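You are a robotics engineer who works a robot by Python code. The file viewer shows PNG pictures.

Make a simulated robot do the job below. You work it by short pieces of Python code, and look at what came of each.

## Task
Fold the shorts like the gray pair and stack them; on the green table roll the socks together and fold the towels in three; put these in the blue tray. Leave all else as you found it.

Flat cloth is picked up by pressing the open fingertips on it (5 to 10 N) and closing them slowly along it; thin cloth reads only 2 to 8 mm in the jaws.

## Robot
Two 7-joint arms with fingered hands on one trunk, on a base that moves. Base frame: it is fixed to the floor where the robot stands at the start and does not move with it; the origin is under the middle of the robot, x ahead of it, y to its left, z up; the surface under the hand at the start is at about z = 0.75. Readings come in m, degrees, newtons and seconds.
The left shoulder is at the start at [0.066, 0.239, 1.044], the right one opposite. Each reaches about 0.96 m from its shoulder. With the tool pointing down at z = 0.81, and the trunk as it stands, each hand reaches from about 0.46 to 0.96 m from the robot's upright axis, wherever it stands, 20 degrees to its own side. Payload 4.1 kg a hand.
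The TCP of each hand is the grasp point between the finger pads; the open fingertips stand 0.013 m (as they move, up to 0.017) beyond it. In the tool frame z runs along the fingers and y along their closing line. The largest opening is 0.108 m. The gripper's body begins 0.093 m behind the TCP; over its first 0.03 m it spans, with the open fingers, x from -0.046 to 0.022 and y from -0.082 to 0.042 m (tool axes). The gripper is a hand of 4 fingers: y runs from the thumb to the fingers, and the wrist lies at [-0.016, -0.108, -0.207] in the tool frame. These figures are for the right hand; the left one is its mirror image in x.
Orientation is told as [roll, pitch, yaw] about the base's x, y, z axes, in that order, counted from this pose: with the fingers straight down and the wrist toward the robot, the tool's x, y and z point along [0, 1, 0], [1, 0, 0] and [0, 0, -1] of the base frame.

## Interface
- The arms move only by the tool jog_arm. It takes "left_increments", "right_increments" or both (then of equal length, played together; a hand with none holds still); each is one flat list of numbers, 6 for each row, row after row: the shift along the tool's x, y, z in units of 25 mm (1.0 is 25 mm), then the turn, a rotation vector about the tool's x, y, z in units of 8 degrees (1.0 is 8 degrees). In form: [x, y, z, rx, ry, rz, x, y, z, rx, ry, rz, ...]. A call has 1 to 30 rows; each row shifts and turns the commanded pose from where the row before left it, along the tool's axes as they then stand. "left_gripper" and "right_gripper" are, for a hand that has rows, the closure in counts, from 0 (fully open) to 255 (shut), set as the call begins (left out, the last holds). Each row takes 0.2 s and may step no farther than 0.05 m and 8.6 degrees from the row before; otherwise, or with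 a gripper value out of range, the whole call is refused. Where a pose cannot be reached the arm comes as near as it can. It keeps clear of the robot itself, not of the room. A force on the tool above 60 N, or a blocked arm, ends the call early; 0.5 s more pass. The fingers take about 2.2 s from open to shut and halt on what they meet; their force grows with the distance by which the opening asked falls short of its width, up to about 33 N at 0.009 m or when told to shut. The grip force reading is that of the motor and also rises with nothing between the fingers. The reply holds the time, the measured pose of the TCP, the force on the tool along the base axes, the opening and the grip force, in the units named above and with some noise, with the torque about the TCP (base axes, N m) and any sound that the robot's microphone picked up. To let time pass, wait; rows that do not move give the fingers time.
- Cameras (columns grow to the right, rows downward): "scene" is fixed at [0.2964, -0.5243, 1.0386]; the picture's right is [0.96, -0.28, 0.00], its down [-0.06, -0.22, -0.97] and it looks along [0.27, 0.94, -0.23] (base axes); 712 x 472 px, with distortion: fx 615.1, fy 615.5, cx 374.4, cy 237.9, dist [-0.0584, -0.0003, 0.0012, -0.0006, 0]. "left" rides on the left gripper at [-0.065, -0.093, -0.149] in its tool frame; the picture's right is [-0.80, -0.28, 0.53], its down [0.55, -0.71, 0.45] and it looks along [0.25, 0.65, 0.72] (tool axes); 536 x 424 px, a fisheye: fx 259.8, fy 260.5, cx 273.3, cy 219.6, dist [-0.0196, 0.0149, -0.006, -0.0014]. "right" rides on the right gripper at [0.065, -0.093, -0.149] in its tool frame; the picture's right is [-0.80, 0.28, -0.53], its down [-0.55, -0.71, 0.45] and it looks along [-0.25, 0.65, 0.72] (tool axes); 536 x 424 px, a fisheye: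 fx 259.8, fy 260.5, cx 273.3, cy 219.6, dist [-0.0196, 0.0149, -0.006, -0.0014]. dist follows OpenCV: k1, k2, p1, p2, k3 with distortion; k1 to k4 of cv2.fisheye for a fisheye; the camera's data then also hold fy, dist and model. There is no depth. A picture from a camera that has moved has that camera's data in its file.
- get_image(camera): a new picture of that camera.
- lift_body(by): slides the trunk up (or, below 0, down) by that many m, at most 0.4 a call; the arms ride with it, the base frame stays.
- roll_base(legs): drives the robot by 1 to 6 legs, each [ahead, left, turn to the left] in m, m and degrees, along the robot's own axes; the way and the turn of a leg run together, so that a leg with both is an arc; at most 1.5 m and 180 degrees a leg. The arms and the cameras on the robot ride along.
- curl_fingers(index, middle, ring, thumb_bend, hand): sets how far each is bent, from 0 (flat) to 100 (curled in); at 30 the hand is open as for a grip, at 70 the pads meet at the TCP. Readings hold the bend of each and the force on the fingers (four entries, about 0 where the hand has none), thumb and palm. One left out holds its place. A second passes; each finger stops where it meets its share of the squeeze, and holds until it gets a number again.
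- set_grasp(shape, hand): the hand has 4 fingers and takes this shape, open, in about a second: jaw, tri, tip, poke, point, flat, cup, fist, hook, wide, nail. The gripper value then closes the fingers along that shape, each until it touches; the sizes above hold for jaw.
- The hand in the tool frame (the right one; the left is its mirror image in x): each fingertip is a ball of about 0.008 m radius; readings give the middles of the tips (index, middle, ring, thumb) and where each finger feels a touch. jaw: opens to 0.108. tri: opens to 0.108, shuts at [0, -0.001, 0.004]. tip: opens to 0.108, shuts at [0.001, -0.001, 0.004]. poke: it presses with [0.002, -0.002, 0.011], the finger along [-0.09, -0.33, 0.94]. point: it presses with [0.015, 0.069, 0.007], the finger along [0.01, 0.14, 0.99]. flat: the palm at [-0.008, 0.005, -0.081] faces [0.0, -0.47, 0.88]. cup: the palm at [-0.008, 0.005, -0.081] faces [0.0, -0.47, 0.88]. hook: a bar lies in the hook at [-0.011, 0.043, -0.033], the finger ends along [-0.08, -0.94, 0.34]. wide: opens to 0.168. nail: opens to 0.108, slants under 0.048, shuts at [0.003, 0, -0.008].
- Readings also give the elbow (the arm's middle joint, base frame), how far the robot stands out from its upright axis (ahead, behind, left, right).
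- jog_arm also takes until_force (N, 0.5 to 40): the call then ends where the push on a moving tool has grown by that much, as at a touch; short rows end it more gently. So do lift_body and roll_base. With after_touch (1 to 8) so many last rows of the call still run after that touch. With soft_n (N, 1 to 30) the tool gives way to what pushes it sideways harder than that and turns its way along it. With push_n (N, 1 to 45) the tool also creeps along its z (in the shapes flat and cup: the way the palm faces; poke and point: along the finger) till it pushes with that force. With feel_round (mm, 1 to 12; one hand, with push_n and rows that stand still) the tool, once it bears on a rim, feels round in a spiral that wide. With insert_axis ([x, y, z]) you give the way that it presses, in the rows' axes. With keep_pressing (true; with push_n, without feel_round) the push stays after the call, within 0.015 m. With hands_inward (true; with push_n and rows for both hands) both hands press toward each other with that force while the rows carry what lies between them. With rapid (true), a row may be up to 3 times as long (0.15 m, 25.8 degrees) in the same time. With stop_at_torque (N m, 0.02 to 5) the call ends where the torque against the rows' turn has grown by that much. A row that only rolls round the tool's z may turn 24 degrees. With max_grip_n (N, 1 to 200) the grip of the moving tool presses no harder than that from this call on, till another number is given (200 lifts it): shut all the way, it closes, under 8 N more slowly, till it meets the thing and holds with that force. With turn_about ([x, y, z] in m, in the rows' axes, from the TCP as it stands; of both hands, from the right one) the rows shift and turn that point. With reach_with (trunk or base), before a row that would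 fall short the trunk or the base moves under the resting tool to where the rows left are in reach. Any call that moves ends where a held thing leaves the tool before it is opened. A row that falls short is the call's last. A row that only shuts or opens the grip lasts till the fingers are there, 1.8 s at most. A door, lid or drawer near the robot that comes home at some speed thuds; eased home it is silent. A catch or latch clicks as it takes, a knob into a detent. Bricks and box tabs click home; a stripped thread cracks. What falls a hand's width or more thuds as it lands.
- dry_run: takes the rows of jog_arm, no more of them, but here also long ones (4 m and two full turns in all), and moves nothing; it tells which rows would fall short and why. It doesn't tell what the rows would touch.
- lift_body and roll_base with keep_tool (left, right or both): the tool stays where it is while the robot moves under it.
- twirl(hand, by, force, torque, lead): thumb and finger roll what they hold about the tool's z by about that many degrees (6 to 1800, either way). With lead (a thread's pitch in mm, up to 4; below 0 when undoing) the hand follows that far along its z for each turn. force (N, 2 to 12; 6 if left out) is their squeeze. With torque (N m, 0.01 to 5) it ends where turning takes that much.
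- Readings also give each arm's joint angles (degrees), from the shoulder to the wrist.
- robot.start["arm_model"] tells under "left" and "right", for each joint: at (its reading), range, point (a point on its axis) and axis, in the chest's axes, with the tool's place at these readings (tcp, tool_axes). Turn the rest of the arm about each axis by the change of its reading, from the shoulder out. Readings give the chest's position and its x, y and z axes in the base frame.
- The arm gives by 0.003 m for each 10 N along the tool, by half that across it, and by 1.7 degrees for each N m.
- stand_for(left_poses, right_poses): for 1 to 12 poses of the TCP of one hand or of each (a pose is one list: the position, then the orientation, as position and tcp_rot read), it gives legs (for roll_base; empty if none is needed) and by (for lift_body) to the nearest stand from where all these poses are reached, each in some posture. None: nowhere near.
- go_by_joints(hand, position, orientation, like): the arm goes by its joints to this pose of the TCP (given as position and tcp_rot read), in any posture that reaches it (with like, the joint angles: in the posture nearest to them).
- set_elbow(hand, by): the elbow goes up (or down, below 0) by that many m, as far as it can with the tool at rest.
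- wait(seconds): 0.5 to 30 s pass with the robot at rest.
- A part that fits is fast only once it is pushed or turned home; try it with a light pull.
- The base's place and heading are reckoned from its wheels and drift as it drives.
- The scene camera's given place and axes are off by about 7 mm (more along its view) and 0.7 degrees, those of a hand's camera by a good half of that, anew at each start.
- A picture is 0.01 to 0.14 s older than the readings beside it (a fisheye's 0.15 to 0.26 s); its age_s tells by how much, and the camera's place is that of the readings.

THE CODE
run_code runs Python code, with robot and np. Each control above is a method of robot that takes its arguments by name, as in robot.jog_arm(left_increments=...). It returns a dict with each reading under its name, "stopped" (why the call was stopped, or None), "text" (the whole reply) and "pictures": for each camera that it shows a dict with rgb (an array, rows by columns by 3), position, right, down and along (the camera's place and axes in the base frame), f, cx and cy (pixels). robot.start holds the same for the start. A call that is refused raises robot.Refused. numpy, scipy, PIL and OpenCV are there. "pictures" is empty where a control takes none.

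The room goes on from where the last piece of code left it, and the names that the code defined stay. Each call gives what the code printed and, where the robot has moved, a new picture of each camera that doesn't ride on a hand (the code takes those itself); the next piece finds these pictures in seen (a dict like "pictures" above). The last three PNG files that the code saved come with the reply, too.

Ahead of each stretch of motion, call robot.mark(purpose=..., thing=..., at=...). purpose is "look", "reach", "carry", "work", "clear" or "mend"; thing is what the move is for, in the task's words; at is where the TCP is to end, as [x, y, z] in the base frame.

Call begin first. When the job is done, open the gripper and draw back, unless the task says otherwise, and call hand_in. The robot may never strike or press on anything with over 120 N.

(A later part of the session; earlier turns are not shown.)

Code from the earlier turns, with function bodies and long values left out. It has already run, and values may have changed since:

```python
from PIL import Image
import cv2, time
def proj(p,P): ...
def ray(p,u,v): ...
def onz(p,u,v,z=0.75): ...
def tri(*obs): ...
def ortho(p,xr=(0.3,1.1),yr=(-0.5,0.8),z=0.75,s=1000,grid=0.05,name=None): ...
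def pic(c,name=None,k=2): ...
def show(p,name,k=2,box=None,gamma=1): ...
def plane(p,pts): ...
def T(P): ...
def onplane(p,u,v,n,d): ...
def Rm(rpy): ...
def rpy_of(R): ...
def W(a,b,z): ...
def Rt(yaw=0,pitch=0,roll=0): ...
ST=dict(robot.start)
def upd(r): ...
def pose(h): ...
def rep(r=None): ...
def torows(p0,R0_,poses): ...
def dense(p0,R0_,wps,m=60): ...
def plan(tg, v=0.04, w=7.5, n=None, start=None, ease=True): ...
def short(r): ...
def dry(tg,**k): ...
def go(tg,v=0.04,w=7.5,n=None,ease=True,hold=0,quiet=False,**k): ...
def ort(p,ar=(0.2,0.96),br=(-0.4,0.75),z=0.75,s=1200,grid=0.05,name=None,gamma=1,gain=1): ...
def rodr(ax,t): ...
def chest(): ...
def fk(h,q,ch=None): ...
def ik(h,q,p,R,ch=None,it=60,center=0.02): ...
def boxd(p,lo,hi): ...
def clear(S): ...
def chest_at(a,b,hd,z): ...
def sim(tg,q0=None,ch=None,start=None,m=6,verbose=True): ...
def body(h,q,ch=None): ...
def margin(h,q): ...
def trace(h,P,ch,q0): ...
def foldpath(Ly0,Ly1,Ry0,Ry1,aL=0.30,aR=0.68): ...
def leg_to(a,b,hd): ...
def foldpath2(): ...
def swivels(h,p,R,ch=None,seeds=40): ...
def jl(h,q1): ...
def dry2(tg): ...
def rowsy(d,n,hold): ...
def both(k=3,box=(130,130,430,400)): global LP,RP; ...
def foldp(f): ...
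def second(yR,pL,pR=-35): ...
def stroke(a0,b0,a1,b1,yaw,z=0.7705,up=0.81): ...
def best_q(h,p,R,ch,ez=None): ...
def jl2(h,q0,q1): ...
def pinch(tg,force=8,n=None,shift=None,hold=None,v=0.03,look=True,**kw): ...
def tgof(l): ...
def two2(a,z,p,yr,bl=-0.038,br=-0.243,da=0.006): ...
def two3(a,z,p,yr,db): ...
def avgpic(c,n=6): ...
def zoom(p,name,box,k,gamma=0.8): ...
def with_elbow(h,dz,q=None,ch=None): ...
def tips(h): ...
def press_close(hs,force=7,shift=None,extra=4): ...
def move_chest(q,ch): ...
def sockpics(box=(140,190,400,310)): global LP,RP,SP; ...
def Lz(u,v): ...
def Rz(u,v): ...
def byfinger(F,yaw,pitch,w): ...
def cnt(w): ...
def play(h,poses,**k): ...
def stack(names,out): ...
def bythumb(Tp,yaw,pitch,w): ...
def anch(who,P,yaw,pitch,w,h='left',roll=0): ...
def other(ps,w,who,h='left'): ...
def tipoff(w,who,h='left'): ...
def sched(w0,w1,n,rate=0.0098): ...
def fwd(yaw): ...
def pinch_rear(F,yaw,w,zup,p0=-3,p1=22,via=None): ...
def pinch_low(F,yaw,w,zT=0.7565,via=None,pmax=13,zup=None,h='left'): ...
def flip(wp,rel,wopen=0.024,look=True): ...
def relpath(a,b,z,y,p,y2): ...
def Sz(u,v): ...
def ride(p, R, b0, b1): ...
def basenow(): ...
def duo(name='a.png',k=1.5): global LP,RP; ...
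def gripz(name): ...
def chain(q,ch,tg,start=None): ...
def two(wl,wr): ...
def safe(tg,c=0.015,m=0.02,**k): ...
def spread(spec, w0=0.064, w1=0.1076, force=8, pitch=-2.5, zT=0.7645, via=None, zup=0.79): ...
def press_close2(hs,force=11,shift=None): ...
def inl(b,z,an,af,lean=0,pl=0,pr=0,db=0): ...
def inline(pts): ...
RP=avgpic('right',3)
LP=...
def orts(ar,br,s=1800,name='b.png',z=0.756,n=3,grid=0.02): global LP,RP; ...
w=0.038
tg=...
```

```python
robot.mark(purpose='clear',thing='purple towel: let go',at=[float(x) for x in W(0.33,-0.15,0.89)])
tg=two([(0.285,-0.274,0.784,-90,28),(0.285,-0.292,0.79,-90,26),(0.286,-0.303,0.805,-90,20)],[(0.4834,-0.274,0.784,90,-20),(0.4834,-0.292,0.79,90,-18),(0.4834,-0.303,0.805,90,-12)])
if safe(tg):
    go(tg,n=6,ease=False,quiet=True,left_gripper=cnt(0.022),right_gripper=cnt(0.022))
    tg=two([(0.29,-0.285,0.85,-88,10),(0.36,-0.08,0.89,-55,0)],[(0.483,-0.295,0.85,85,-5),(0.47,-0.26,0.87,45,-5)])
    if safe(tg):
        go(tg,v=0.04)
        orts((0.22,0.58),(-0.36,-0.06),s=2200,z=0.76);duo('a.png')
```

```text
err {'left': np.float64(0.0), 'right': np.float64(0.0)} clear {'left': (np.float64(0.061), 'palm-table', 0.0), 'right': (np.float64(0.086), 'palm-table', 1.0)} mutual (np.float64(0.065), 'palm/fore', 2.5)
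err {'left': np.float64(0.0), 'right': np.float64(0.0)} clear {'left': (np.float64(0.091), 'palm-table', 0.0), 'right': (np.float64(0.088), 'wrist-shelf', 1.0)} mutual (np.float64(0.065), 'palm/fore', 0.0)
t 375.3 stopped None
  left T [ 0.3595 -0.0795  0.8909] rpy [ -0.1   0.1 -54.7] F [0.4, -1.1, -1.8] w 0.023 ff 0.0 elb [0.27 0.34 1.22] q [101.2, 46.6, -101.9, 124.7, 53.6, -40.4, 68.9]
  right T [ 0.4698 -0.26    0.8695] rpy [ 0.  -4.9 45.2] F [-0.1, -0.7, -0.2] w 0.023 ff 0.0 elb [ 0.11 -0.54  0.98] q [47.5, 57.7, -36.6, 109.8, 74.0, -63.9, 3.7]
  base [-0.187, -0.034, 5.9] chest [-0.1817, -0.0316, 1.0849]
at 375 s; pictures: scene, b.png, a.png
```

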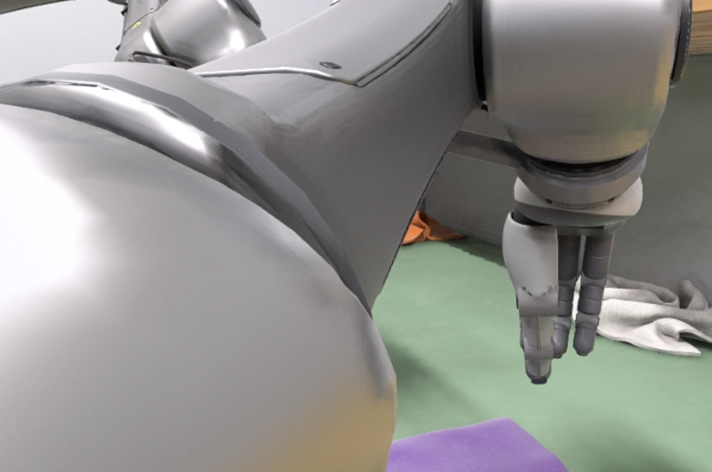

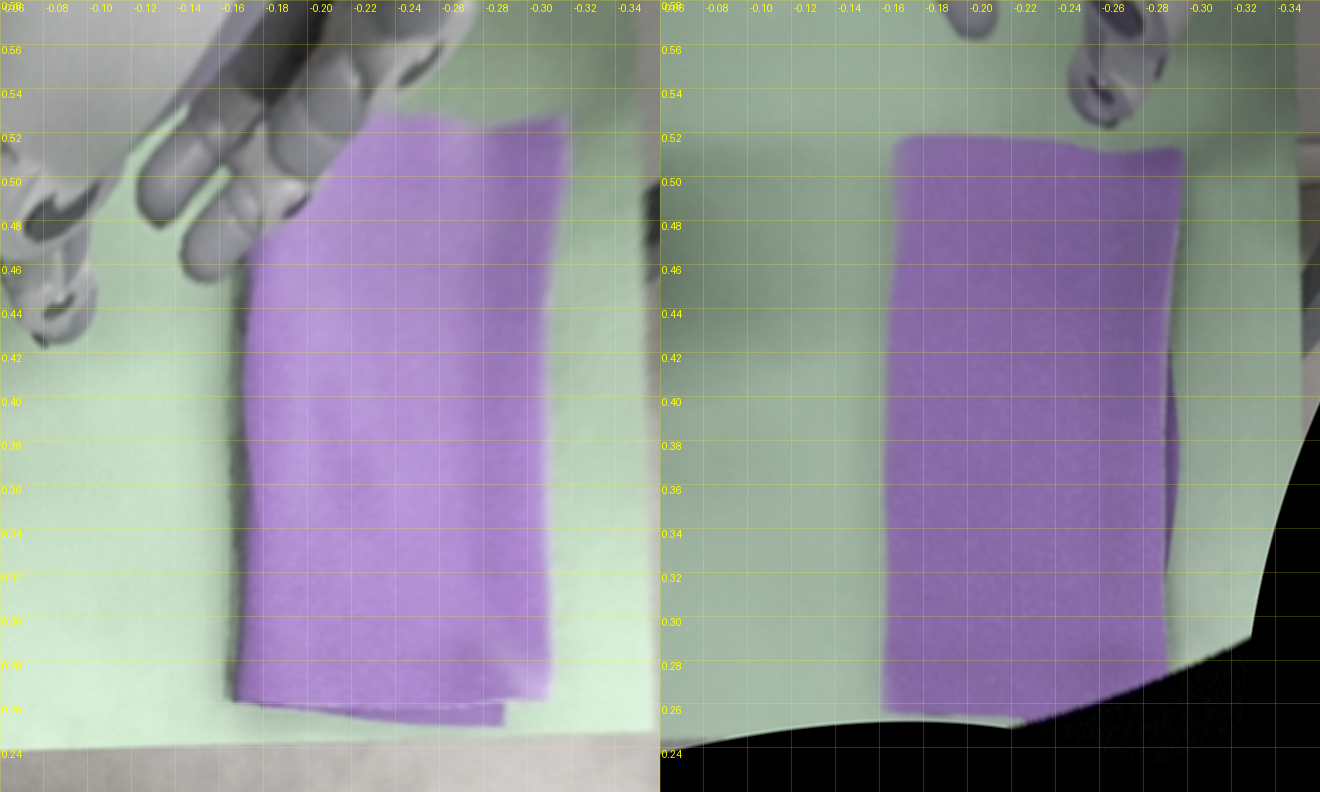

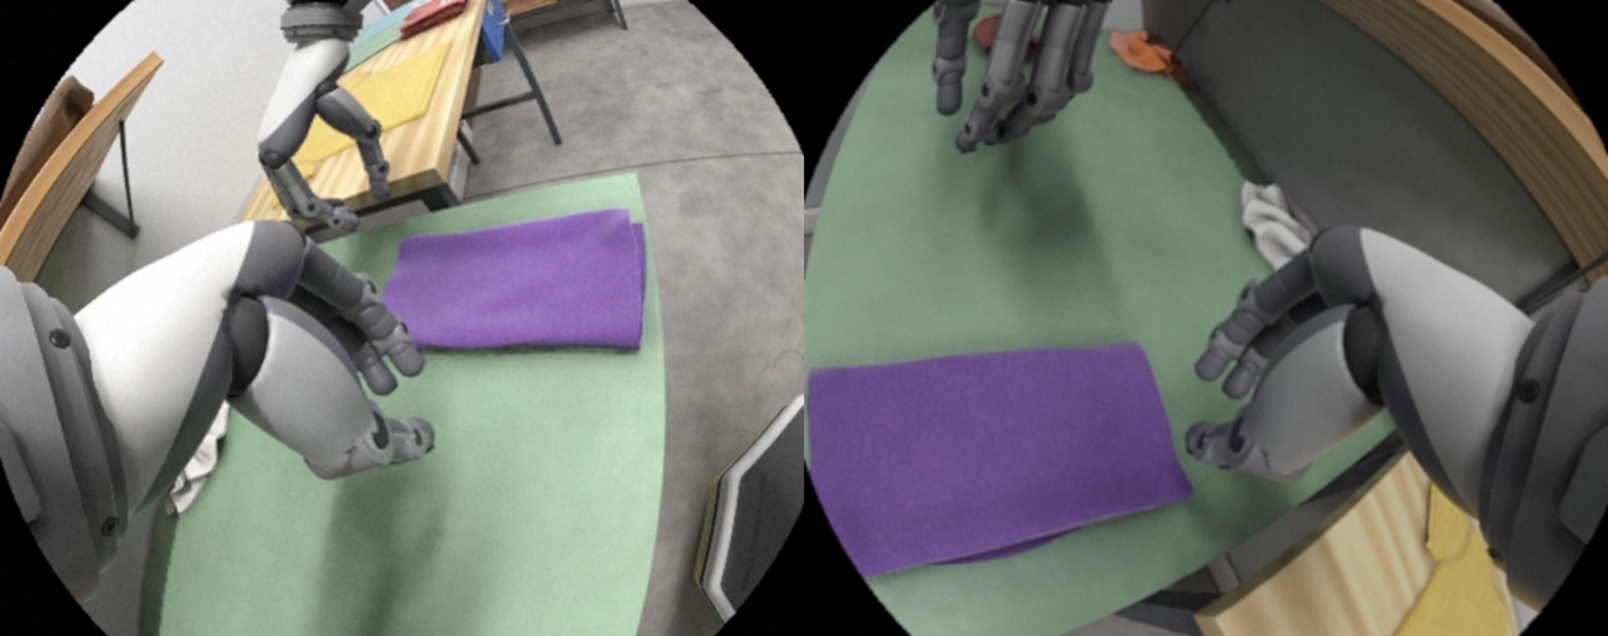

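```python
robot.mark(purpose='reach',thing='white towel: two corners',at=[float(x) for x in W(0.80,0.10,0.765)])
B0=basenow();B1=(0.0,0.0,0.)
aft={'left':(W(0.665,0.14,0.865),Rt(-8,-15)),'right':(W(0.665,-0.15,0.865),Rt(8,-15))}
pre={h:ride(*aft[h],B1,B0) for h in aft}
tg={h:[pre[h]] for h in pre}
q,err,worst,mut=sim(tg,verbose=2)
ch=chest_at(B1[0]+0.006,B1[1],B1[2],1.085)
print({h:clear(body(h,q[h],ch)) for h in q})
go(tg,v=0.04,left_gripper=cnt(0.045),right_gripper=cnt(0.045),quiet=True)
r=robot.roll_base(legs=[leg_to(*B1)]);rep(r)
LP=avgpic('left',4);RP=avgpic('right',4);SP=avgpic('scene',4)
zoom(LP,'a.png',(250,70,490,270),5,0.9);zoom(RP,'b.png',(50,70,290,270),5,0.9)
```

```text
0 {'left': ([100, 47, -101, 125, 54, -41, 68], [0.27, 0.34, 1.21]), 'right': ([48, 58, -37, 110, 74, -64, 4], [0.11, -0.54, 0.98])}
1 {'left': ([77, 61, -92, 123, 22, -63, 96], [0.22, 0.46, 1.11]), 'right': ([44, 44, -45, 122, 20, -82, 60], [0.13, -0.48, 0.9])}
err {'left': np.float64(0.0), 'right': np.float64(0.0)} clear {'left': (np.float64(0.147), 'palm-shelf', 1.0), 'right': (np.float64(0.141), 'wrist-shelf', 0.0)} mutual (np.float64(0.119), 'fing/palm', 0.0)
{'left': (np.float64(0.041), 'wrist-shelf'), 'right': (np.float64(0.04), 'wrist-shelf')}
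t 380.1 stopped None
  left T [0.6669 0.1364 0.8645] rpy [  0.3 -14.9  -8.8] F [-0.5, 0.0, 0.0] w 0.0452 ff 0.0 elb [0.39 0.48 1.13] q [81.9, 61.2, -97.6, 123.3, 21.9, -61.1, 99.8]
  right T [ 0.6649 -0.1528  0.8643] rpy [ -0.1 -14.9   7.9] F [-0.3, -0.6, -1.9] w 0.0441 ff 0.1 elb [ 0.34 -0.45  0.9 ] q [41.9, 42.3, -42.9, 122.1, 19.9, -82.8, 57.3]
  base [0.0002, 0.0044, 8.9] chest [0.0054, 0.0036, 1.0853]
at 380 s; pictures: scene, a.png, b.png
```

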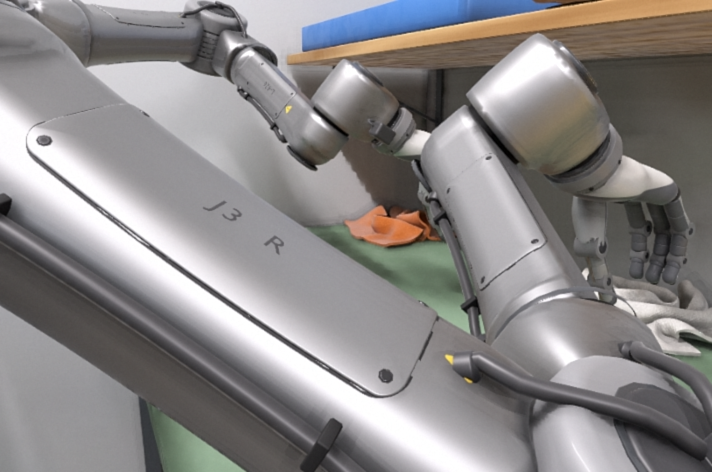

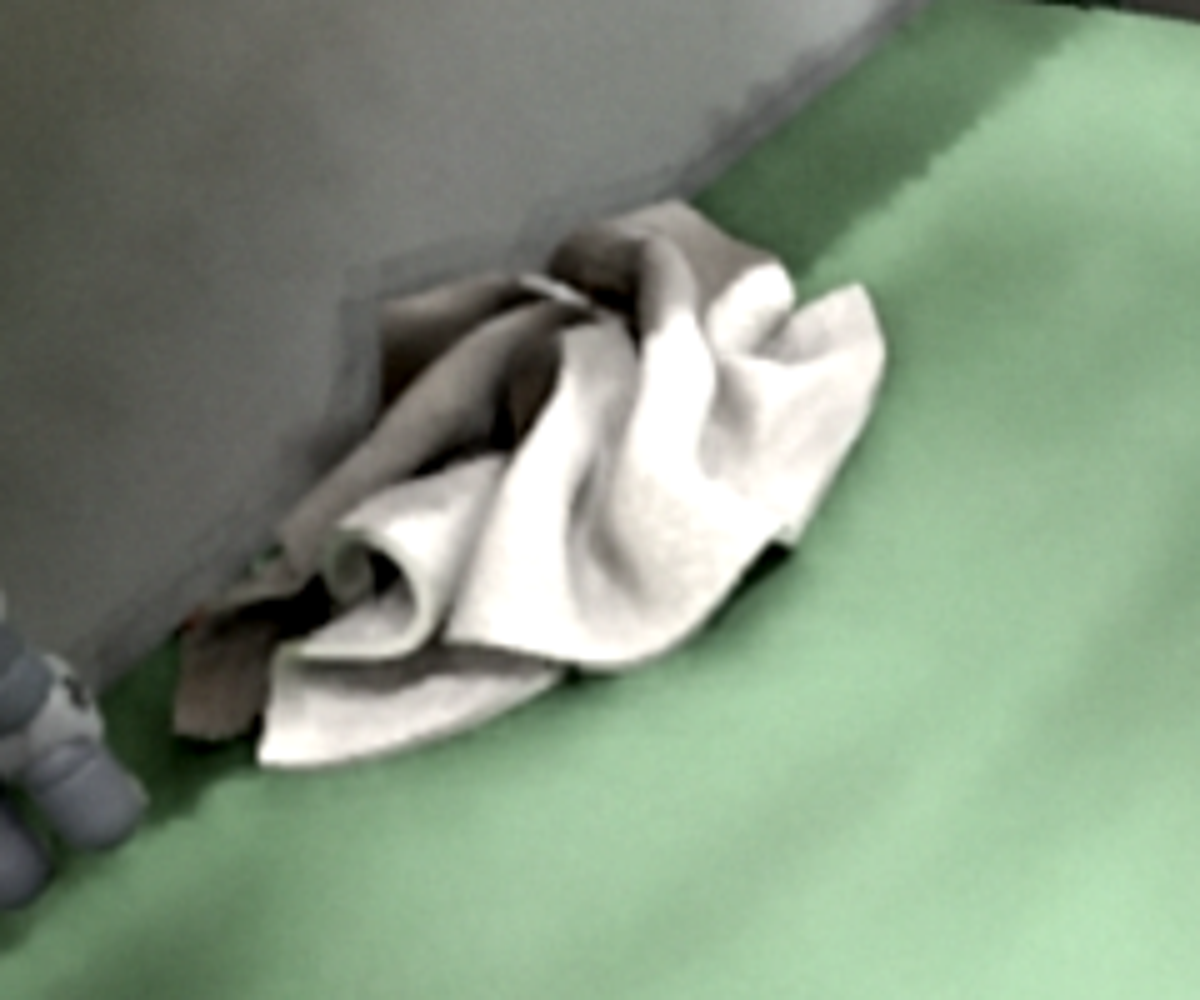

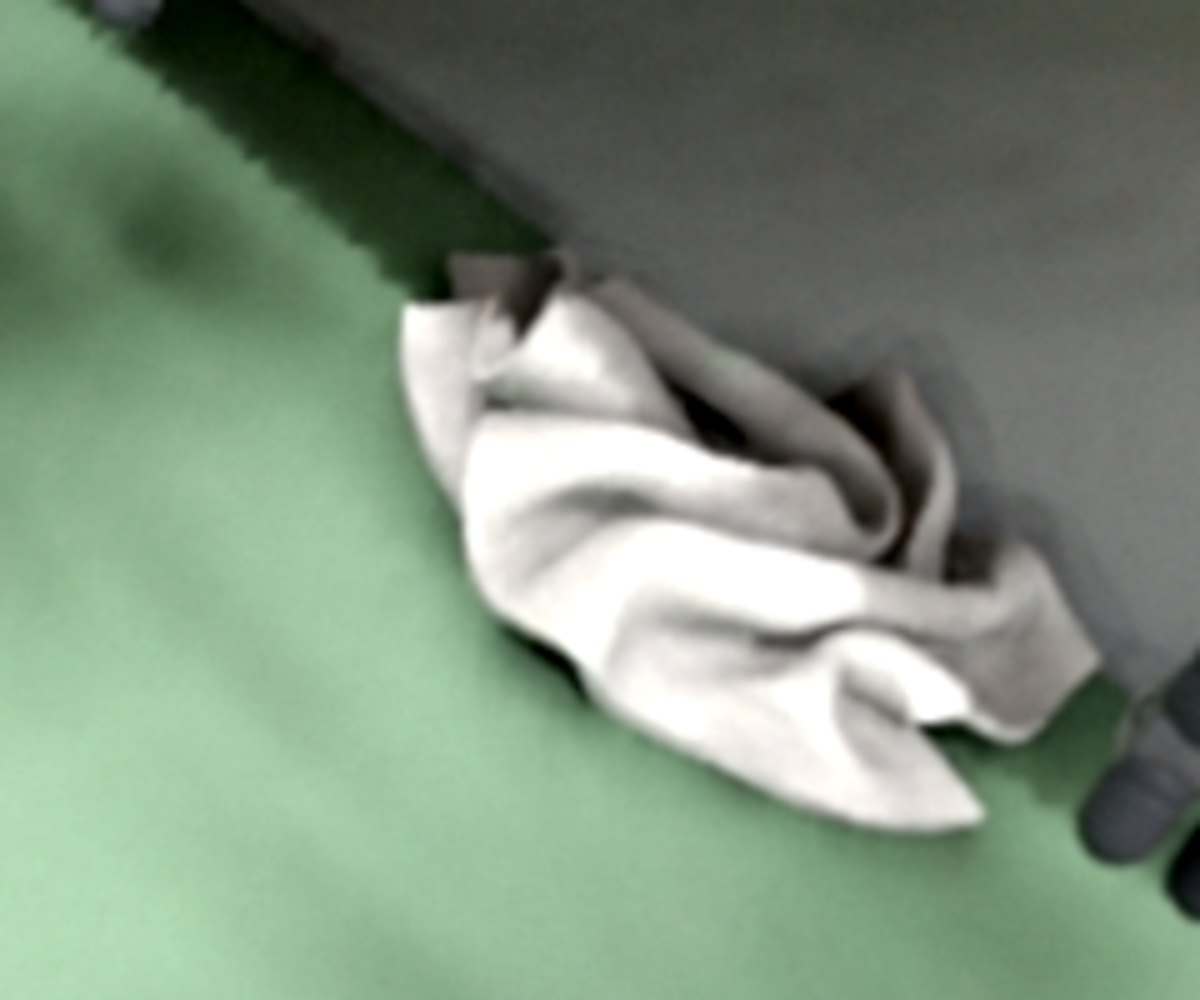

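```python
def Lq(u,v):return (250+u/5,70+v/5)
def Rq(u,v):return (50+u/5,70+v/5)
for nm,l,r_ in [('NL',(262,765),(403,303)),('NR',(862,287),(985,818)),('FL',(178,730),(450,257)),('FR',(680,200),(1100,660)),('NL+side',(278,655),(490,302)),('pleat R',(795,305),(915,725))]:
    X,e=tri((LP,*Lq(*l)),(RP,*Rq(*r_)));print(nm,np.round(T(X),3),e)
I1=ort(LP,(0.72,0.96),(-0.18,0.18),z=0.756,s=2400,grid=0.02,gamma=1.0);I2=ort(RP,(0.72,0.96),(-0.18,0.18),z=0.756,s=2400,grid=0.02,gamma=1.0)
Image.fromarray(np.vstack([np.array(I1),np.array(I2)])).save('a.png')
```

```text
NL [0.835 0.109 0.756] [array([0.7, 0.8]), array([ 0.6, -0.7])]
NR [ 0.828 -0.139  0.751] [array([0.7, 0.8]), array([ 0.7, -1. ])]
FL [0.875 0.124 0.756] [array([1.3, 1.5]), array([ 1.1, -1.5])]
FR [ 0.921 -0.142  0.765] [array([0.8, 1. ]), array([ 0.8, -1.1])]
NL+side [0.848 0.085 0.77 ] [array([1.6, 1.8]), array([ 1.4, -1.8])]
pleat R [ 0.821 -0.106  0.768] [array([1. , 1.1]), array([ 1. , -1.3])]
at 380 s; pictures: a.png
```

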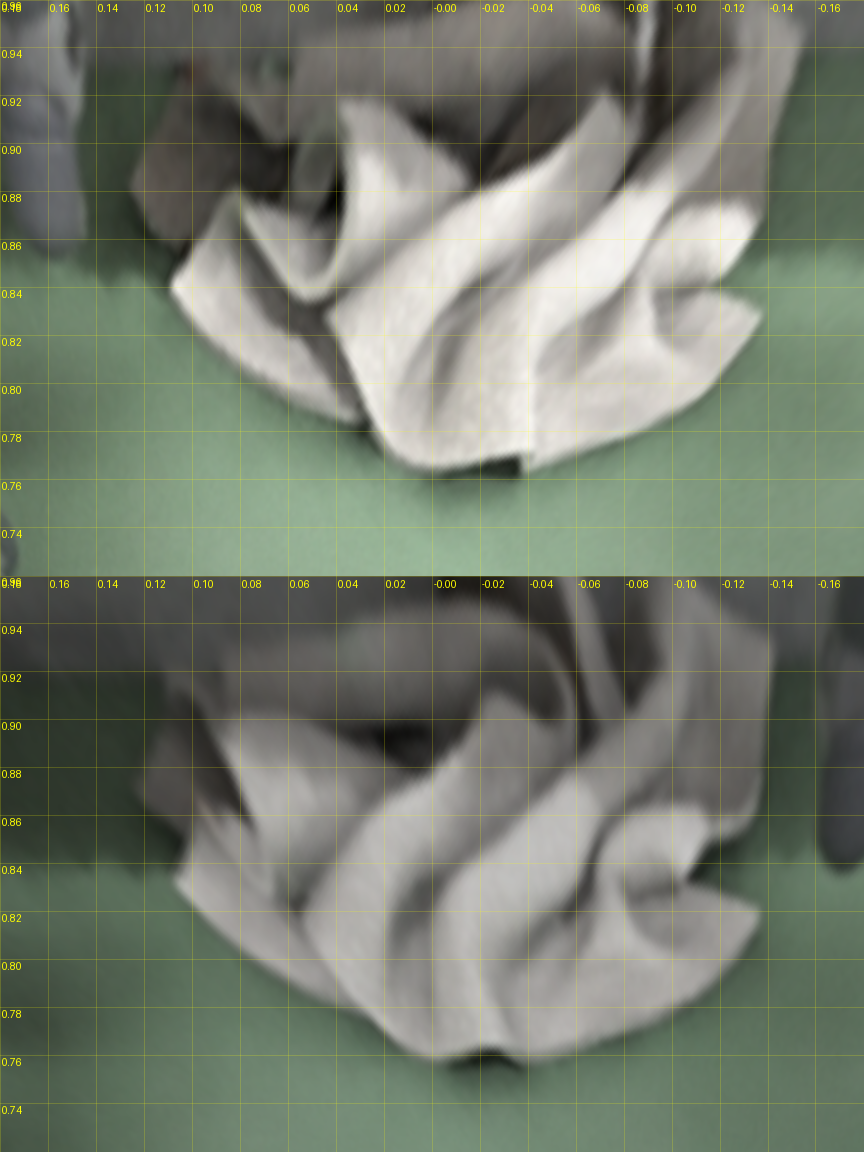

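```python
tg=two([(0.72,0.0,0.84,-35,-10),(0.79,-0.085,0.805,-58,-3),(0.802,-0.095,0.765,-60,-0.8)],[(0.63,-0.24,0.87,12,-15),(0.60,-0.29,0.87,20,-15),(0.60,-0.29,0.87,20,-15)])
q,err,worst,mut=sim(tg,verbose=2)
for b in [(0.05,0,0),(0.04,0,-6),(0.07,0,-5)]:
    ch=chest_at(b[0]+0.006,b[1],b[2],1.085);print(b)
    q0={h:np.array(ST[h+'_joint angles']) for h in ['left','right']}
    q,err,worst,mut=sim(tg,q0=q0,ch=ch,verbose=2)
```

```text
0 {'left': ([81, 61, -96, 123, 22, -62, 99], [0.39, 0.48, 1.13]), 'right': ([42, 43, -43, 122, 20, -83, 58], [0.34, -0.45, 0.9])}
1 {'left': ([84, 44, -95, 101, 40, -37, 71], [0.45, 0.38, 1.11]), 'right': ([34, 58, -37, 129, 29, -71, 54], [0.27, -0.53, 0.93])}
2 {'left': ([89, 21, -91, 60, 103, -34, -5], [0.48, 0.23, 1.1]), 'right': ([26, 70, -31, 131, 40, -56, 45], [0.21, -0.58, 0.98])}
3 {'left': ([83, 12, -80, 43, 100, -43, -19], [0.47, 0.18, 1.04]), 'right': ([26, 71, -32, 131, 39, -56, 46], [0.21, -0.58, 0.98])}
err {'left': np.float64(0.0), 'right': np.float64(0.0)} clear {'left': (np.float64(-0.023), 'fore-shelf', 1.8), 'right': (np.float64(0.043), 'wrist-shelf', 0.0)} mutual (np.float64(0.156), 'cam/cam', 0.0)
(0.05, 0, 0)
0 {'left': ([81, 61, -96, 123, 22, -62, 99], [0.44, 0.48, 1.13]), 'right': ([42, 43, -43, 122, 20, -83, 58], [0.39, -0.45, 0.9])}
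1 {'left': ([82, 47, -94, 111, 34, -43, 76], [0.49, 0.4, 1.11]), 'right': ([28, 61, -35, 138, 26, -74, 57], [0.29, -0.55, 0.93])}
2 {'left': ([94, 27, -102, 78, 92, -24, 15], [0.53, 0.26, 1.14]), 'right': ([17, 75, -28, 140, 36, -56, 50], [0.22, -0.6, 0.99])}
3 {'left': ([85, 22, -92, 68, 93, -33, 3], [0.53, 0.24, 1.08]), 'right': ([18, 76, -29, 139, 35, -55, 51], [0.22, -0.6, 0.99])}
err {'left': np.float64(0.0), 'right': np.float64(0.0)} clear {'left': (np.float64(-0.04), 'fore-shelf', 2.0), 'right': (np.float64(0.012), 'wrist-shelf', 0.0)} mutual (np.float64(0.156), 'cam/cam', 0.0)
(0.04, 0, -6)
0 {'left': ([81, 61, -96, 123, 22, -62, 99], [0.48, 0.44, 1.13]), 'right': ([42, 43, -43, 122, 20, -83, 58], [0.33, -0.48, 0.9])}
1 {'left': ([80, 55, -94, 114, 32, -44, 78], [0.5, 0.4, 1.11]), 'right': ([37, 53, -41, 132, 27, -74, 54], [0.28, -0.54, 0.92])}
2 {'left': ([92, 36, -105, 83, 87, -22, 22], [0.54, 0.27, 1.14]), 'right': ([30, 66, -36, 135, 38, -59, 46], [0.22, -0.59, 0.96])}
3 {'left': ([84, 30, -95, 74, 90, -30, 8], [0.54, 0.25, 1.09]), 'right': ([30, 67, -37, 135, 38, -59, 46], [0.22, -0.59, 0.97])}
err {'left': np.float64(0.0), 'right': np.float64(0.0)} clear {'left': (np.float64(-0.049), 'fore-shelf', 2.2), 'right': (np.float64(0.031), 'wrist-shelf', 0.0)} mutual (np.float64(0.156), 'cam/cam', 0.0)
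(0.07, 0, -5)
0 {'left': ([81, 61, -96, 123, 22, -62, 99], [0.5, 0.44, 1.13]), 'right': ([42, 43, -43, 122, 20, -83, 58], [0.37, -0.48, 0.9])}
1 {'left': ([79, 55, -94, 118, 29, -47, 80], [0.52, 0.41, 1.11]), 'right': ([33, 56, -40, 138, 26, -76, 56], [0.3, -0.55, 0.92])}
2 {'left': ([92, 37, -104, 90, 75, -23, 33], [0.56, 0.28, 1.14]), 'right': ([24, 70, -33, 140, 36, -59, 49], [0.23, -0.6, 0.97])}
3 {'left': ([86, 32, -98, 81, 82, -28, 19], [0.57, 0.26, 1.09]), 'right': ([25, 71, -34, 140, 35, -58, 49], [0.23, -0.6, 0.98])}
err {'left': np.float64(0.0), 'right': np.float64(0.0)} clear {'left': (np.float64(-0.052), 'fore-shelf', 1.8), 'right': (np.float64(0.011), 'wrist-shelf', 0.0)} mutual (np.float64(0.156), 'cam/cam', 0.0)
at 380 s; pictures: none, as the robot has not moved
```

```python
tg=two([(0.72,0.0,0.835,-35,-10),(0.785,-0.08,0.80,-57,-4),(0.802,-0.095,0.785,-60,-0.8),(0.802,-0.095,0.765,-60,-0.8)],[(0.64,-0.23,0.865,12,-15),(0.625,-0.27,0.865,18,-15),(0.625,-0.27,0.865,18,-15),(0.625,-0.27,0.865,18,-15)])
for dz in [-0.15,-0.2]:
    q0={'left':with_elbow('left',dz)}
    q,err,worst,mut=sim(tg,q0=q0,verbose=2)
```

```text
0 {'left': ([54, 52, -61, 123, 23, -76, 74], [0.37, 0.48, 0.98]), 'right': ([42, 43, -43, 122, 20, -83, 58], [0.34, -0.45, 0.9])}
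1 {'left': ([66, 39, -68, 101, 41, -54, 49], [0.43, 0.39, 1.0]), 'right': ([35, 56, -38, 127, 28, -71, 54], [0.28, -0.52, 0.92])}
2 {'left': ([78, 22, -72, 65, 81, -44, 0], [0.47, 0.25, 1.03]), 'right': ([30, 65, -35, 128, 36, -60, 47], [0.24, -0.56, 0.96])}
3 {'left': ([80, 12, -68, 46, 88, -49, -16], [0.47, 0.19, 1.03]), 'right': ([31, 66, -36, 128, 36, -59, 48], [0.24, -0.57, 0.96])}
4 {'left': ([78, 10, -66, 43, 86, -49, -18], [0.47, 0.18, 1.02]), 'right': ([31, 66, -36, 128, 36, -59, 49], [0.24, -0.57, 0.96])}
err {'left': np.float64(0.0), 'right': np.float64(0.0)} clear {'left': (np.float64(0.016), 'wrist-shelf', 0.7), 'right': (np.float64(0.043), 'wrist-shelf', 0.0)} mutual (np.float64(0.156), 'cam/cam', 0.0)
0 {'left': ([48, 47, -52, 122, 21, -80, 66], [0.36, 0.46, 0.93]), 'right': ([42, 43, -43, 122, 20, -83, 58], [0.34, -0.45, 0.9])}
1 {'left': ([60, 36, -60, 100, 40, -59, 43], [0.43, 0.37, 0.96]), 'right': ([35, 56, -38, 127, 28, -71, 54], [0.28, -0.52, 0.92])}
2 {'left': ([74, 20, -65, 64, 75, -49, -1], [0.47, 0.25, 1.01]), 'right': ([30, 65, -35, 128, 36, -60, 47], [0.24, -0.56, 0.96])}
3 {'left': ([78, 11, -63, 46, 83, -52, -16], [0.47, 0.19, 1.02]), 'right': ([31, 66, -36, 128, 36, -59, 48], [0.24, -0.57, 0.96])}
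4 {'left': ([77, 10, -62, 43, 82, -51, -19], [0.46, 0.18, 1.01]), 'right': ([31, 66, -36, 128, 36, -59, 49], [0.24, -0.57, 0.96])}
err {'left': np.float64(0.0), 'right': np.float64(0.0)} clear {'left': (np.float64(0.016), 'wrist-shelf', 0.7), 'right': (np.float64(0.043), 'wrist-shelf', 0.0)} mutual (np.float64(0.156), 'cam/cam', 0.0)
at 380 s; pictures: none, as the robot has not moved
```

```python
robot.mark(purpose='reach',thing='white towel: near right corner',at=[float(x) for x in W(0.802,-0.095,0.765)])
rep(robot.set_elbow(hand='left',by=-0.17))
tg=two([(0.705,0.02,0.815,-32,-12),(0.772,-0.08,0.80,-56,-4),(0.802,-0.095,0.786,-60,-0.8),(0.802,-0.095,0.766,-60,-0.8)],[(0.64,-0.23,0.865,12,-15),(0.625,-0.27,0.865,18,-15),(0.625,-0.27,0.865,18,-15),(0.625,-0.27,0.865,18,-15)])
if safe(tg,c=0.02):
    go({h:tg[h][:3] for h in tg},v=0.03)
    time.sleep(0.25);LP=avgpic('left',3);RP=avgpic('right',3)
    I1=ort(LP,(0.74,0.92),(-0.18,0.0),z=0.756,s=4000,grid=0.02);I2=ort(RP,(0.74,0.92),(-0.18,0.0),z=0.756,s=4000,grid=0.02)
    Image.fromarray(np.hstack([np.array(I1),np.array(I2)])).save('b.png');duo('a.png');print(np.round(tips('left'),3))
```

```text
t 381.4 stopped None
  left T [0.6661 0.1373 0.8648] rpy [  0.2 -14.8  -8.7] F [0.7, -0.9, -0.6] w 0.0452 ff 0.1 elb [0.36 0.47 0.96] q [51.6, 50.6, -57.3, 122.7, 22.4, -77.3, 70.8]
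  right T [ 0.6643 -0.1527  0.8649] rpy [ -0.1 -14.9   7.9] F [0.5, -0.6, -2.5] w 0.0441 ff 0.1 elb [ 0.34 -0.45  0.9 ] q [41.9, 42.3, -42.8, 122.2, 19.9, -82.8, 57.3]
  base [0.0001, 0.0044, 8.9] chest [0.0047, 0.0035, 1.0853]
err {'left': np.float64(0.0), 'right': np.float64(0.0)} clear {'left': (np.float64(0.032), 'fore-shelf', 2.7), 'right': (np.float64(0.043), 'wrist-shelf', 0.0)} mutual (np.float64(0.158), 'cam/cam', 0.0)
t 384.7 stopped None
  left T [ 0.8021 -0.0964  0.7869] rpy [  0.3  -0.9 -60. ] F [1.1, -0.8, 0.5] w 0.0452 ff 0.1 elb [0.47 0.2  1.03] q [79.5, 13.1, -67.9, 48.4, 86.1, -49.1, -13.9]
  right T [ 0.6247 -0.2708  0.8647] rpy [  0.1 -15.   17.9] F [-0.5, -0.7, -1.3] w 0.0441 ff 0.2 elb [ 0.23 -0.55  0.94] q [27.8, 61.4, -29.9, 128.5, 36.5, -63.5, 43.6]
  base [0.0001, 0.0044, 8.9] chest [0.0052, 0.0018, 1.0861]
[[ 0.809 -0.127  0.783]
 [ 0.827 -0.119  0.784]
 [ 0.842 -0.109  0.788]
 [ 0.789 -0.068  0.782]]
at 385 s; pictures: scene, b.png, a.png
```

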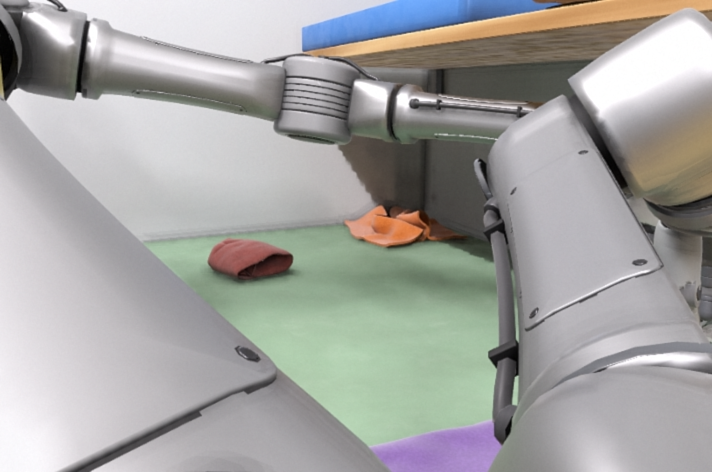

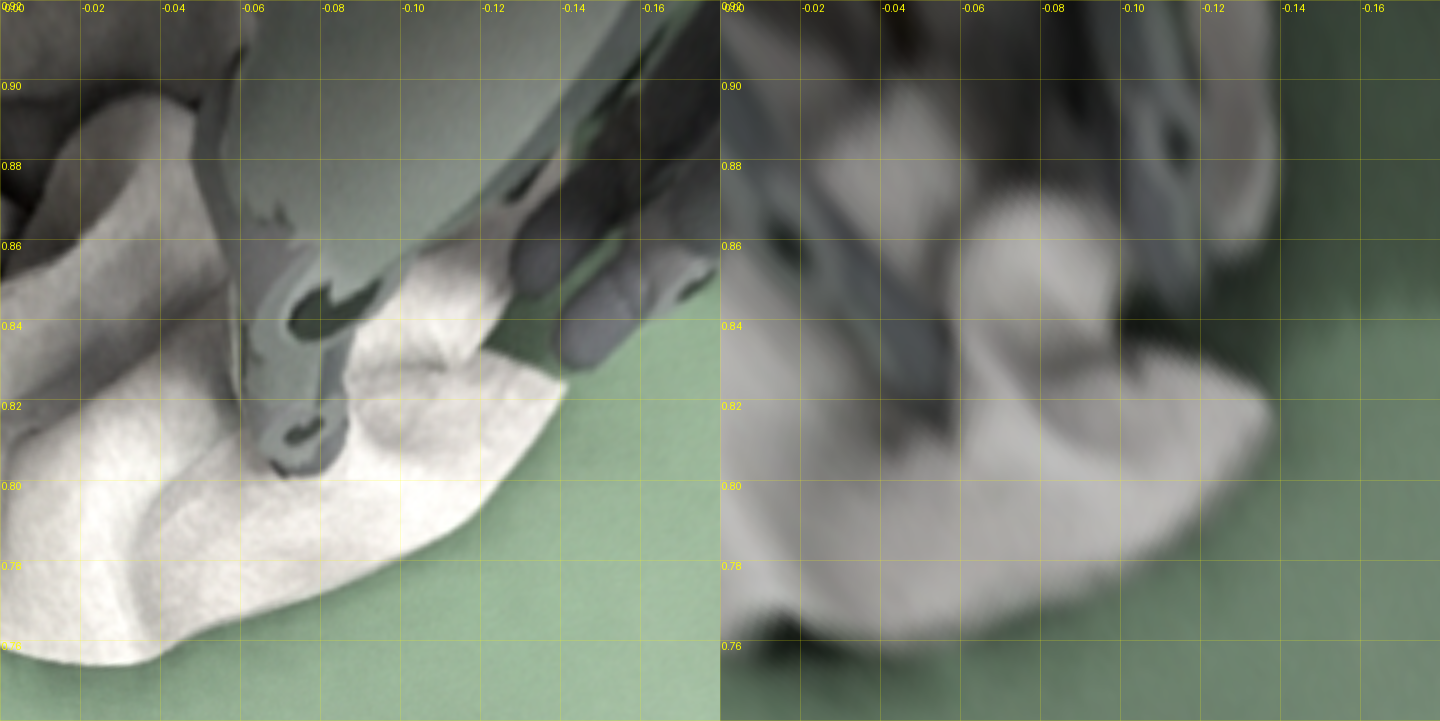

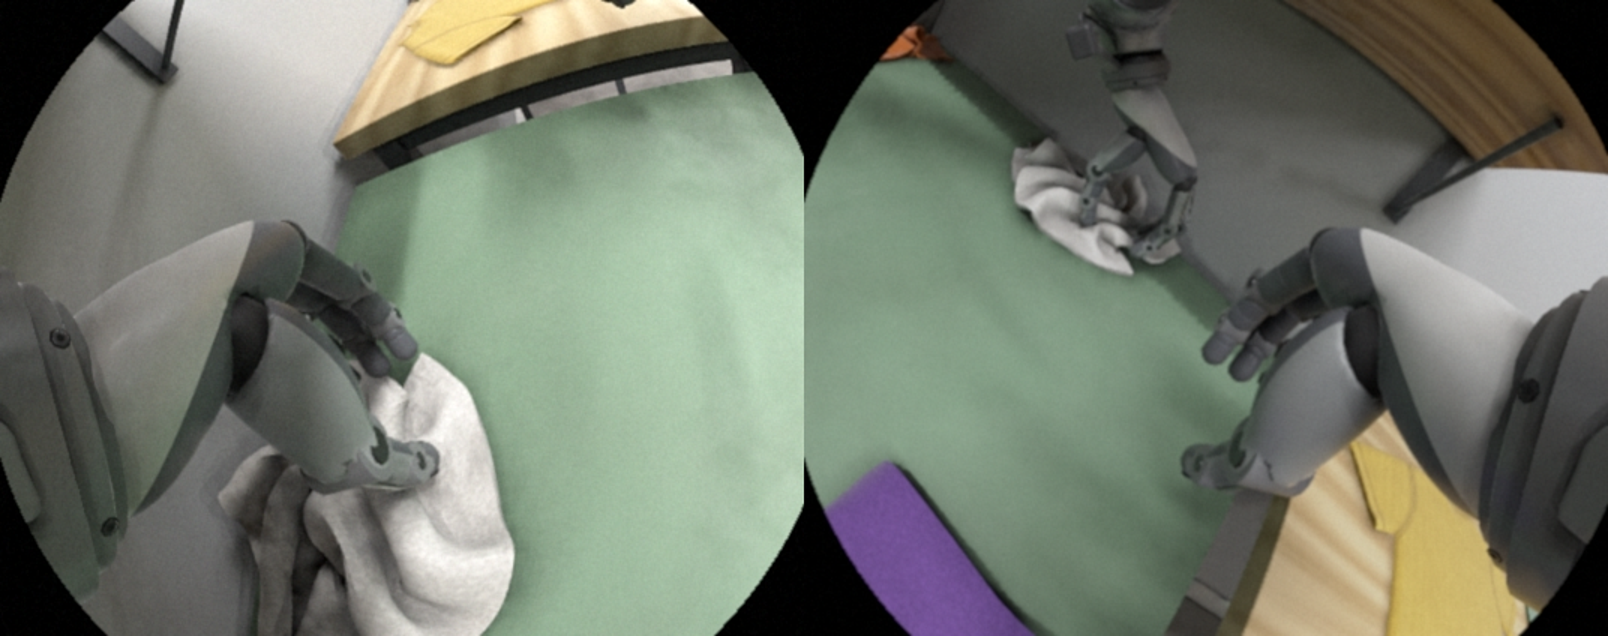

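```python
go({'left':[(W(0.797,-0.098,0.765),Rt(-60,-0.8))]},v=0.012,quiet=True)
press_close2(['left'],11,shift={'left':0.012})
robot.mark(purpose='carry',thing='white towel: draw it out by the corner',at=[float(x) for x in W(0.30,-0.09,0.79)])
tg={'left':[(W(0.795,-0.109,0.785),Rt(-62,-0.8)),(W(0.735,-0.108,0.795),Rt(-72,0))]}
if safe(tg):
    go(tg,v=0.018);duo('a.png')
```

```text
pressed {'left': ([0.7621, 0.7619, 0.7668, 0.761], [2.1, 0.8, 12.3])} None
closed {'left': ([[0.7963, -0.1134, 0.76], [0.8168, -0.1051, 0.7625], [0.8291, -0.0956, 0.7643], [0.7979, -0.0974, 0.762]], [0.4, -1.1, 8.1], 0.0)}
err {'left': np.float64(0.0)} clear {'left': (np.float64(0.035), 'fore-shelf', 1.0)} mutual (np.float64(0.111), 'palm/fing', 2.0)
t 391.1 stopped None
  left T [ 0.7338 -0.107   0.7904] rpy [ -0.2   0.2 -72.1] F [1.0, -0.4, -0.5] w 0.0 ff 32.7 elb [0.47 0.24 1.02] q [75.9, 19.3, -66.8, 67.3, 84.6, -53.5, -14.0]
  right T [ 0.6248 -0.271   0.8646] rpy [  0.1 -15.   17.9] F [-0.8, 0.2, -2.0] w 0.0441 ff 0.0 elb [ 0.23 -0.55  0.94] q [27.8, 61.5, -29.9, 128.4, 36.5, -63.4, 43.6]
  base [0.0001, 0.0044, 8.9] chest [0.0052, 0.0016, 1.0861]
at 391 s; pictures: scene, a.png
```

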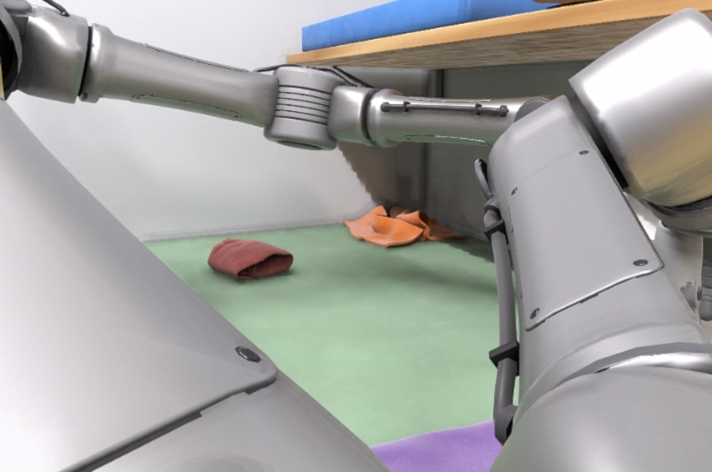

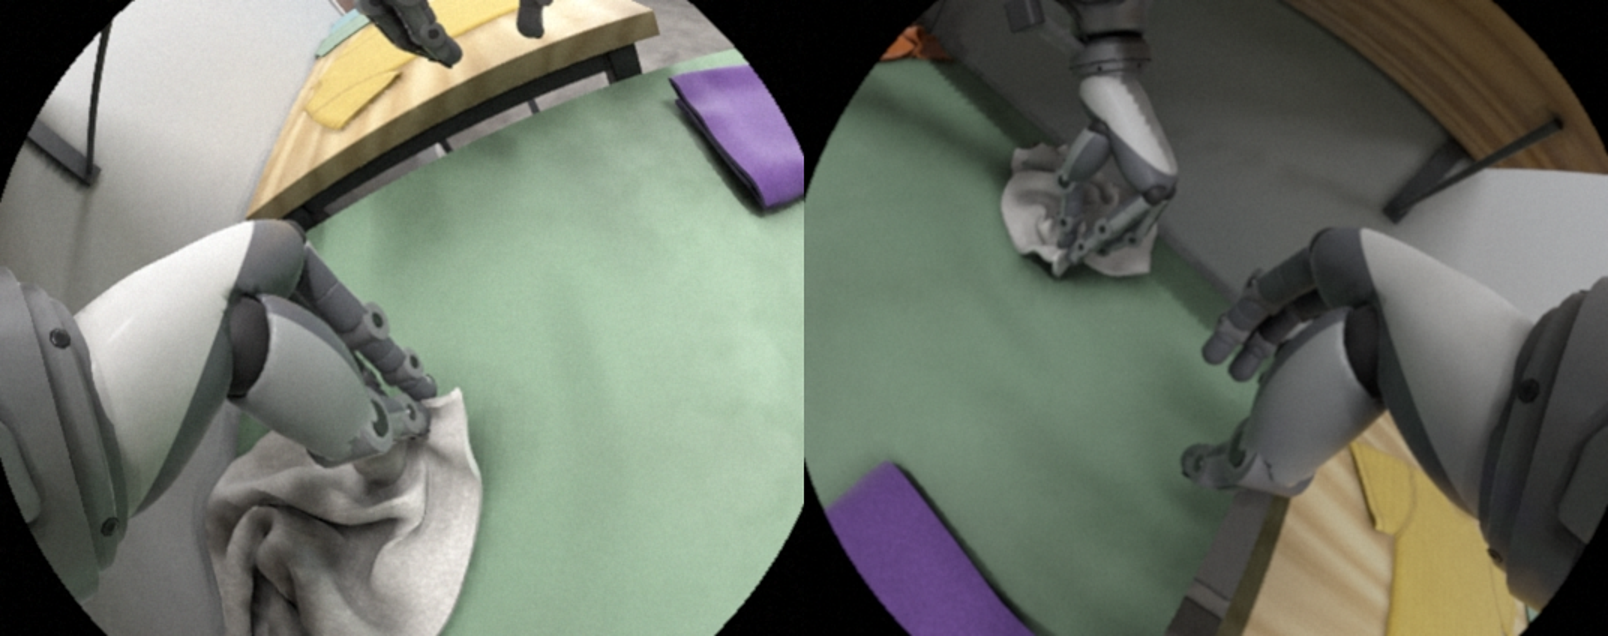

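```python
r=robot.roll_base(legs=[leg_to(-0.19,0.0,-3.)]);rep(r)
tg=two([(0.43,-0.115,0.785,-84,0),(0.30,-0.095,0.785,-90,0)],[(0.47,-0.315,0.87,40,-8),(0.50,-0.24,0.86,70,0)])
if safe(tg,verbose=2):
    go(tg,v=0.028)
    duo('a.png');ort(RP,(0.22,0.80),(-0.25,0.25),z=0.756,s=1600,grid=0.05,name='b.png',gamma=0.8)
```

```text
t 397.5 stopped None
  left T [ 0.5374 -0.1449  0.7906] rpy [ -0.3   0.2 -74.6] F [0.6, -0.3, -1.0] w 0.0 ff 33.3 elb [0.29 0.22 1.02] q [76.0, 19.3, -66.8, 67.3, 84.8, -53.5, -14.0]
  right T [ 0.4215 -0.3042  0.8646] rpy [  0.1 -15.   15.3] F [0.3, 0.5, 0.1] w 0.0441 ff 0.0 elb [ 0.02 -0.57  0.94] q [27.8, 61.5, -29.9, 128.4, 36.5, -63.4, 43.5]
  base [-0.1861, -0.0362, 6.5] chest [-0.1821, -0.0344, 1.0861]
0 {'left': ([76, 19, -67, 67, 85, -54, -14], [0.29, 0.21, 1.02]), 'right': ([28, 62, -30, 128, 36, -63, 44], [0.02, -0.57, 0.93])}
1 {'left': ([69, 31, -68, 95, 79, -54, -7], [0.28, 0.3, 1.0]), 'right': ([44, 65, -37, 110, 76, -55, 4], [0.07, -0.57, 1.0])}
2 {'left': ([64, 37, -70, 121, 67, -56, 7], [0.26, 0.35, 0.98]), 'right': ([60, 52, -45, 90, 94, -71, -29], [0.17, -0.49, 1.02])}
err {'left': np.float64(0.0), 'right': np.float64(0.0)} clear {'left': (np.float64(0.066), 'wrist-shelf', 0.0), 'right': (np.float64(0.068), 'wrist-shelf', 2.0)} mutual (np.float64(0.088), 'fing/fing', 0.5)
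t 400.8 stopped None
  left T [ 0.3007 -0.0953  0.7848] rpy [  0.   -0.2 -90. ] F [1.1, -1.4, -0.6] w 0.0 ff 33.0 elb [0.26 0.35 0.98] q [64.2, 37.1, -71.2, 120.9, 66.8, -55.7, 7.9]
  right T [ 0.5002 -0.2395  0.8602] rpy [ 0.1  0.  69.9] F [-1.0, -2.5, 1.0] w 0.0441 ff 0.1 elb [ 0.17 -0.49  1.01] q [58.8, 51.3, -42.1, 91.1, 93.2, -72.4, -29.1]
  base [-0.1861, -0.0362, 6.5] chest [-0.182, -0.0335, 1.0857]
at 401 s; pictures: scene, a.png, b.png
```

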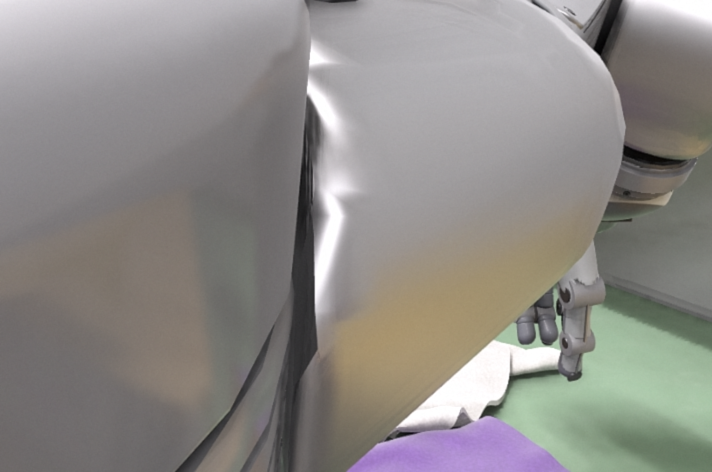

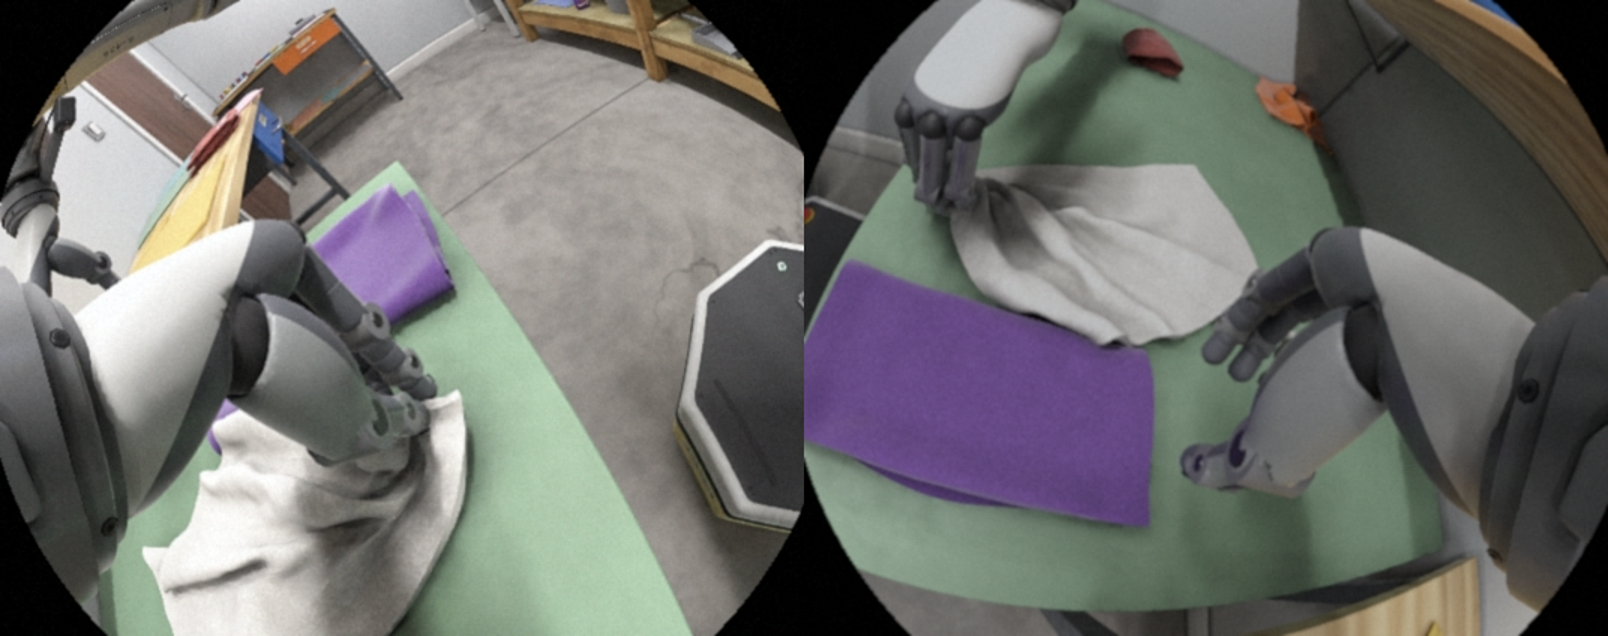

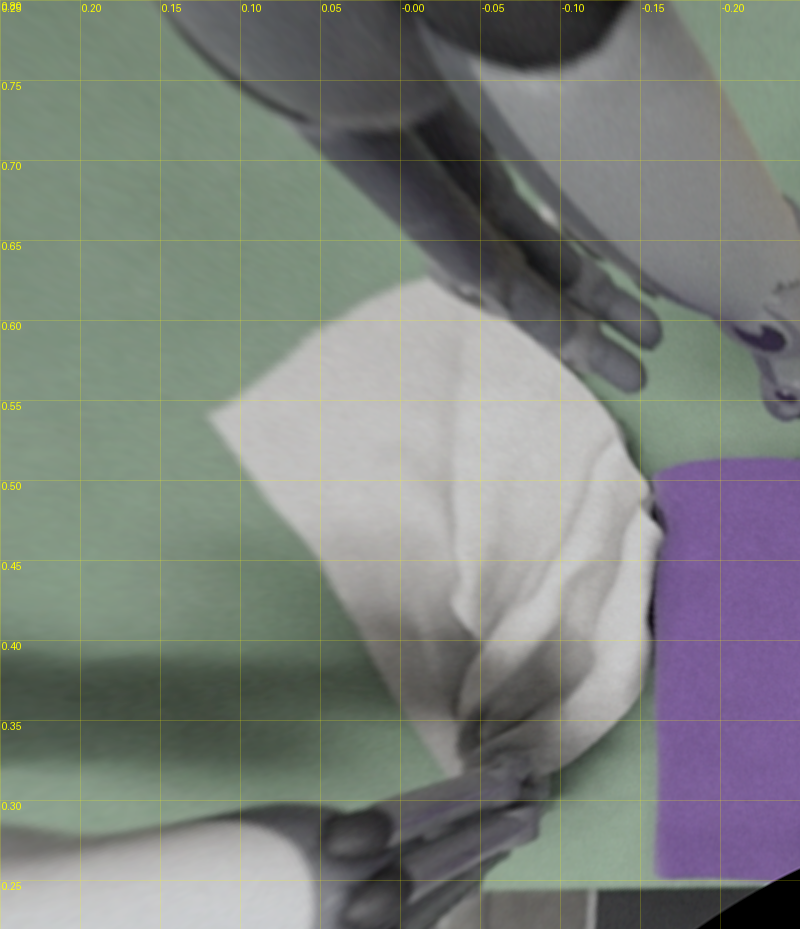

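```python
LP=avgpic('left',4);RP=avgpic('right',4);SP=avgpic('scene',3)
zoom(RP,'a.png',(80,100,320,260),6,1.6);zoom(LP,'b.png',(80,230,330,424),5,1.6);zoom(SP,'c.png',(380,320,600,450),6,2.0)
```

```text
at 401 s; pictures: a.png, b.png, c.png
```

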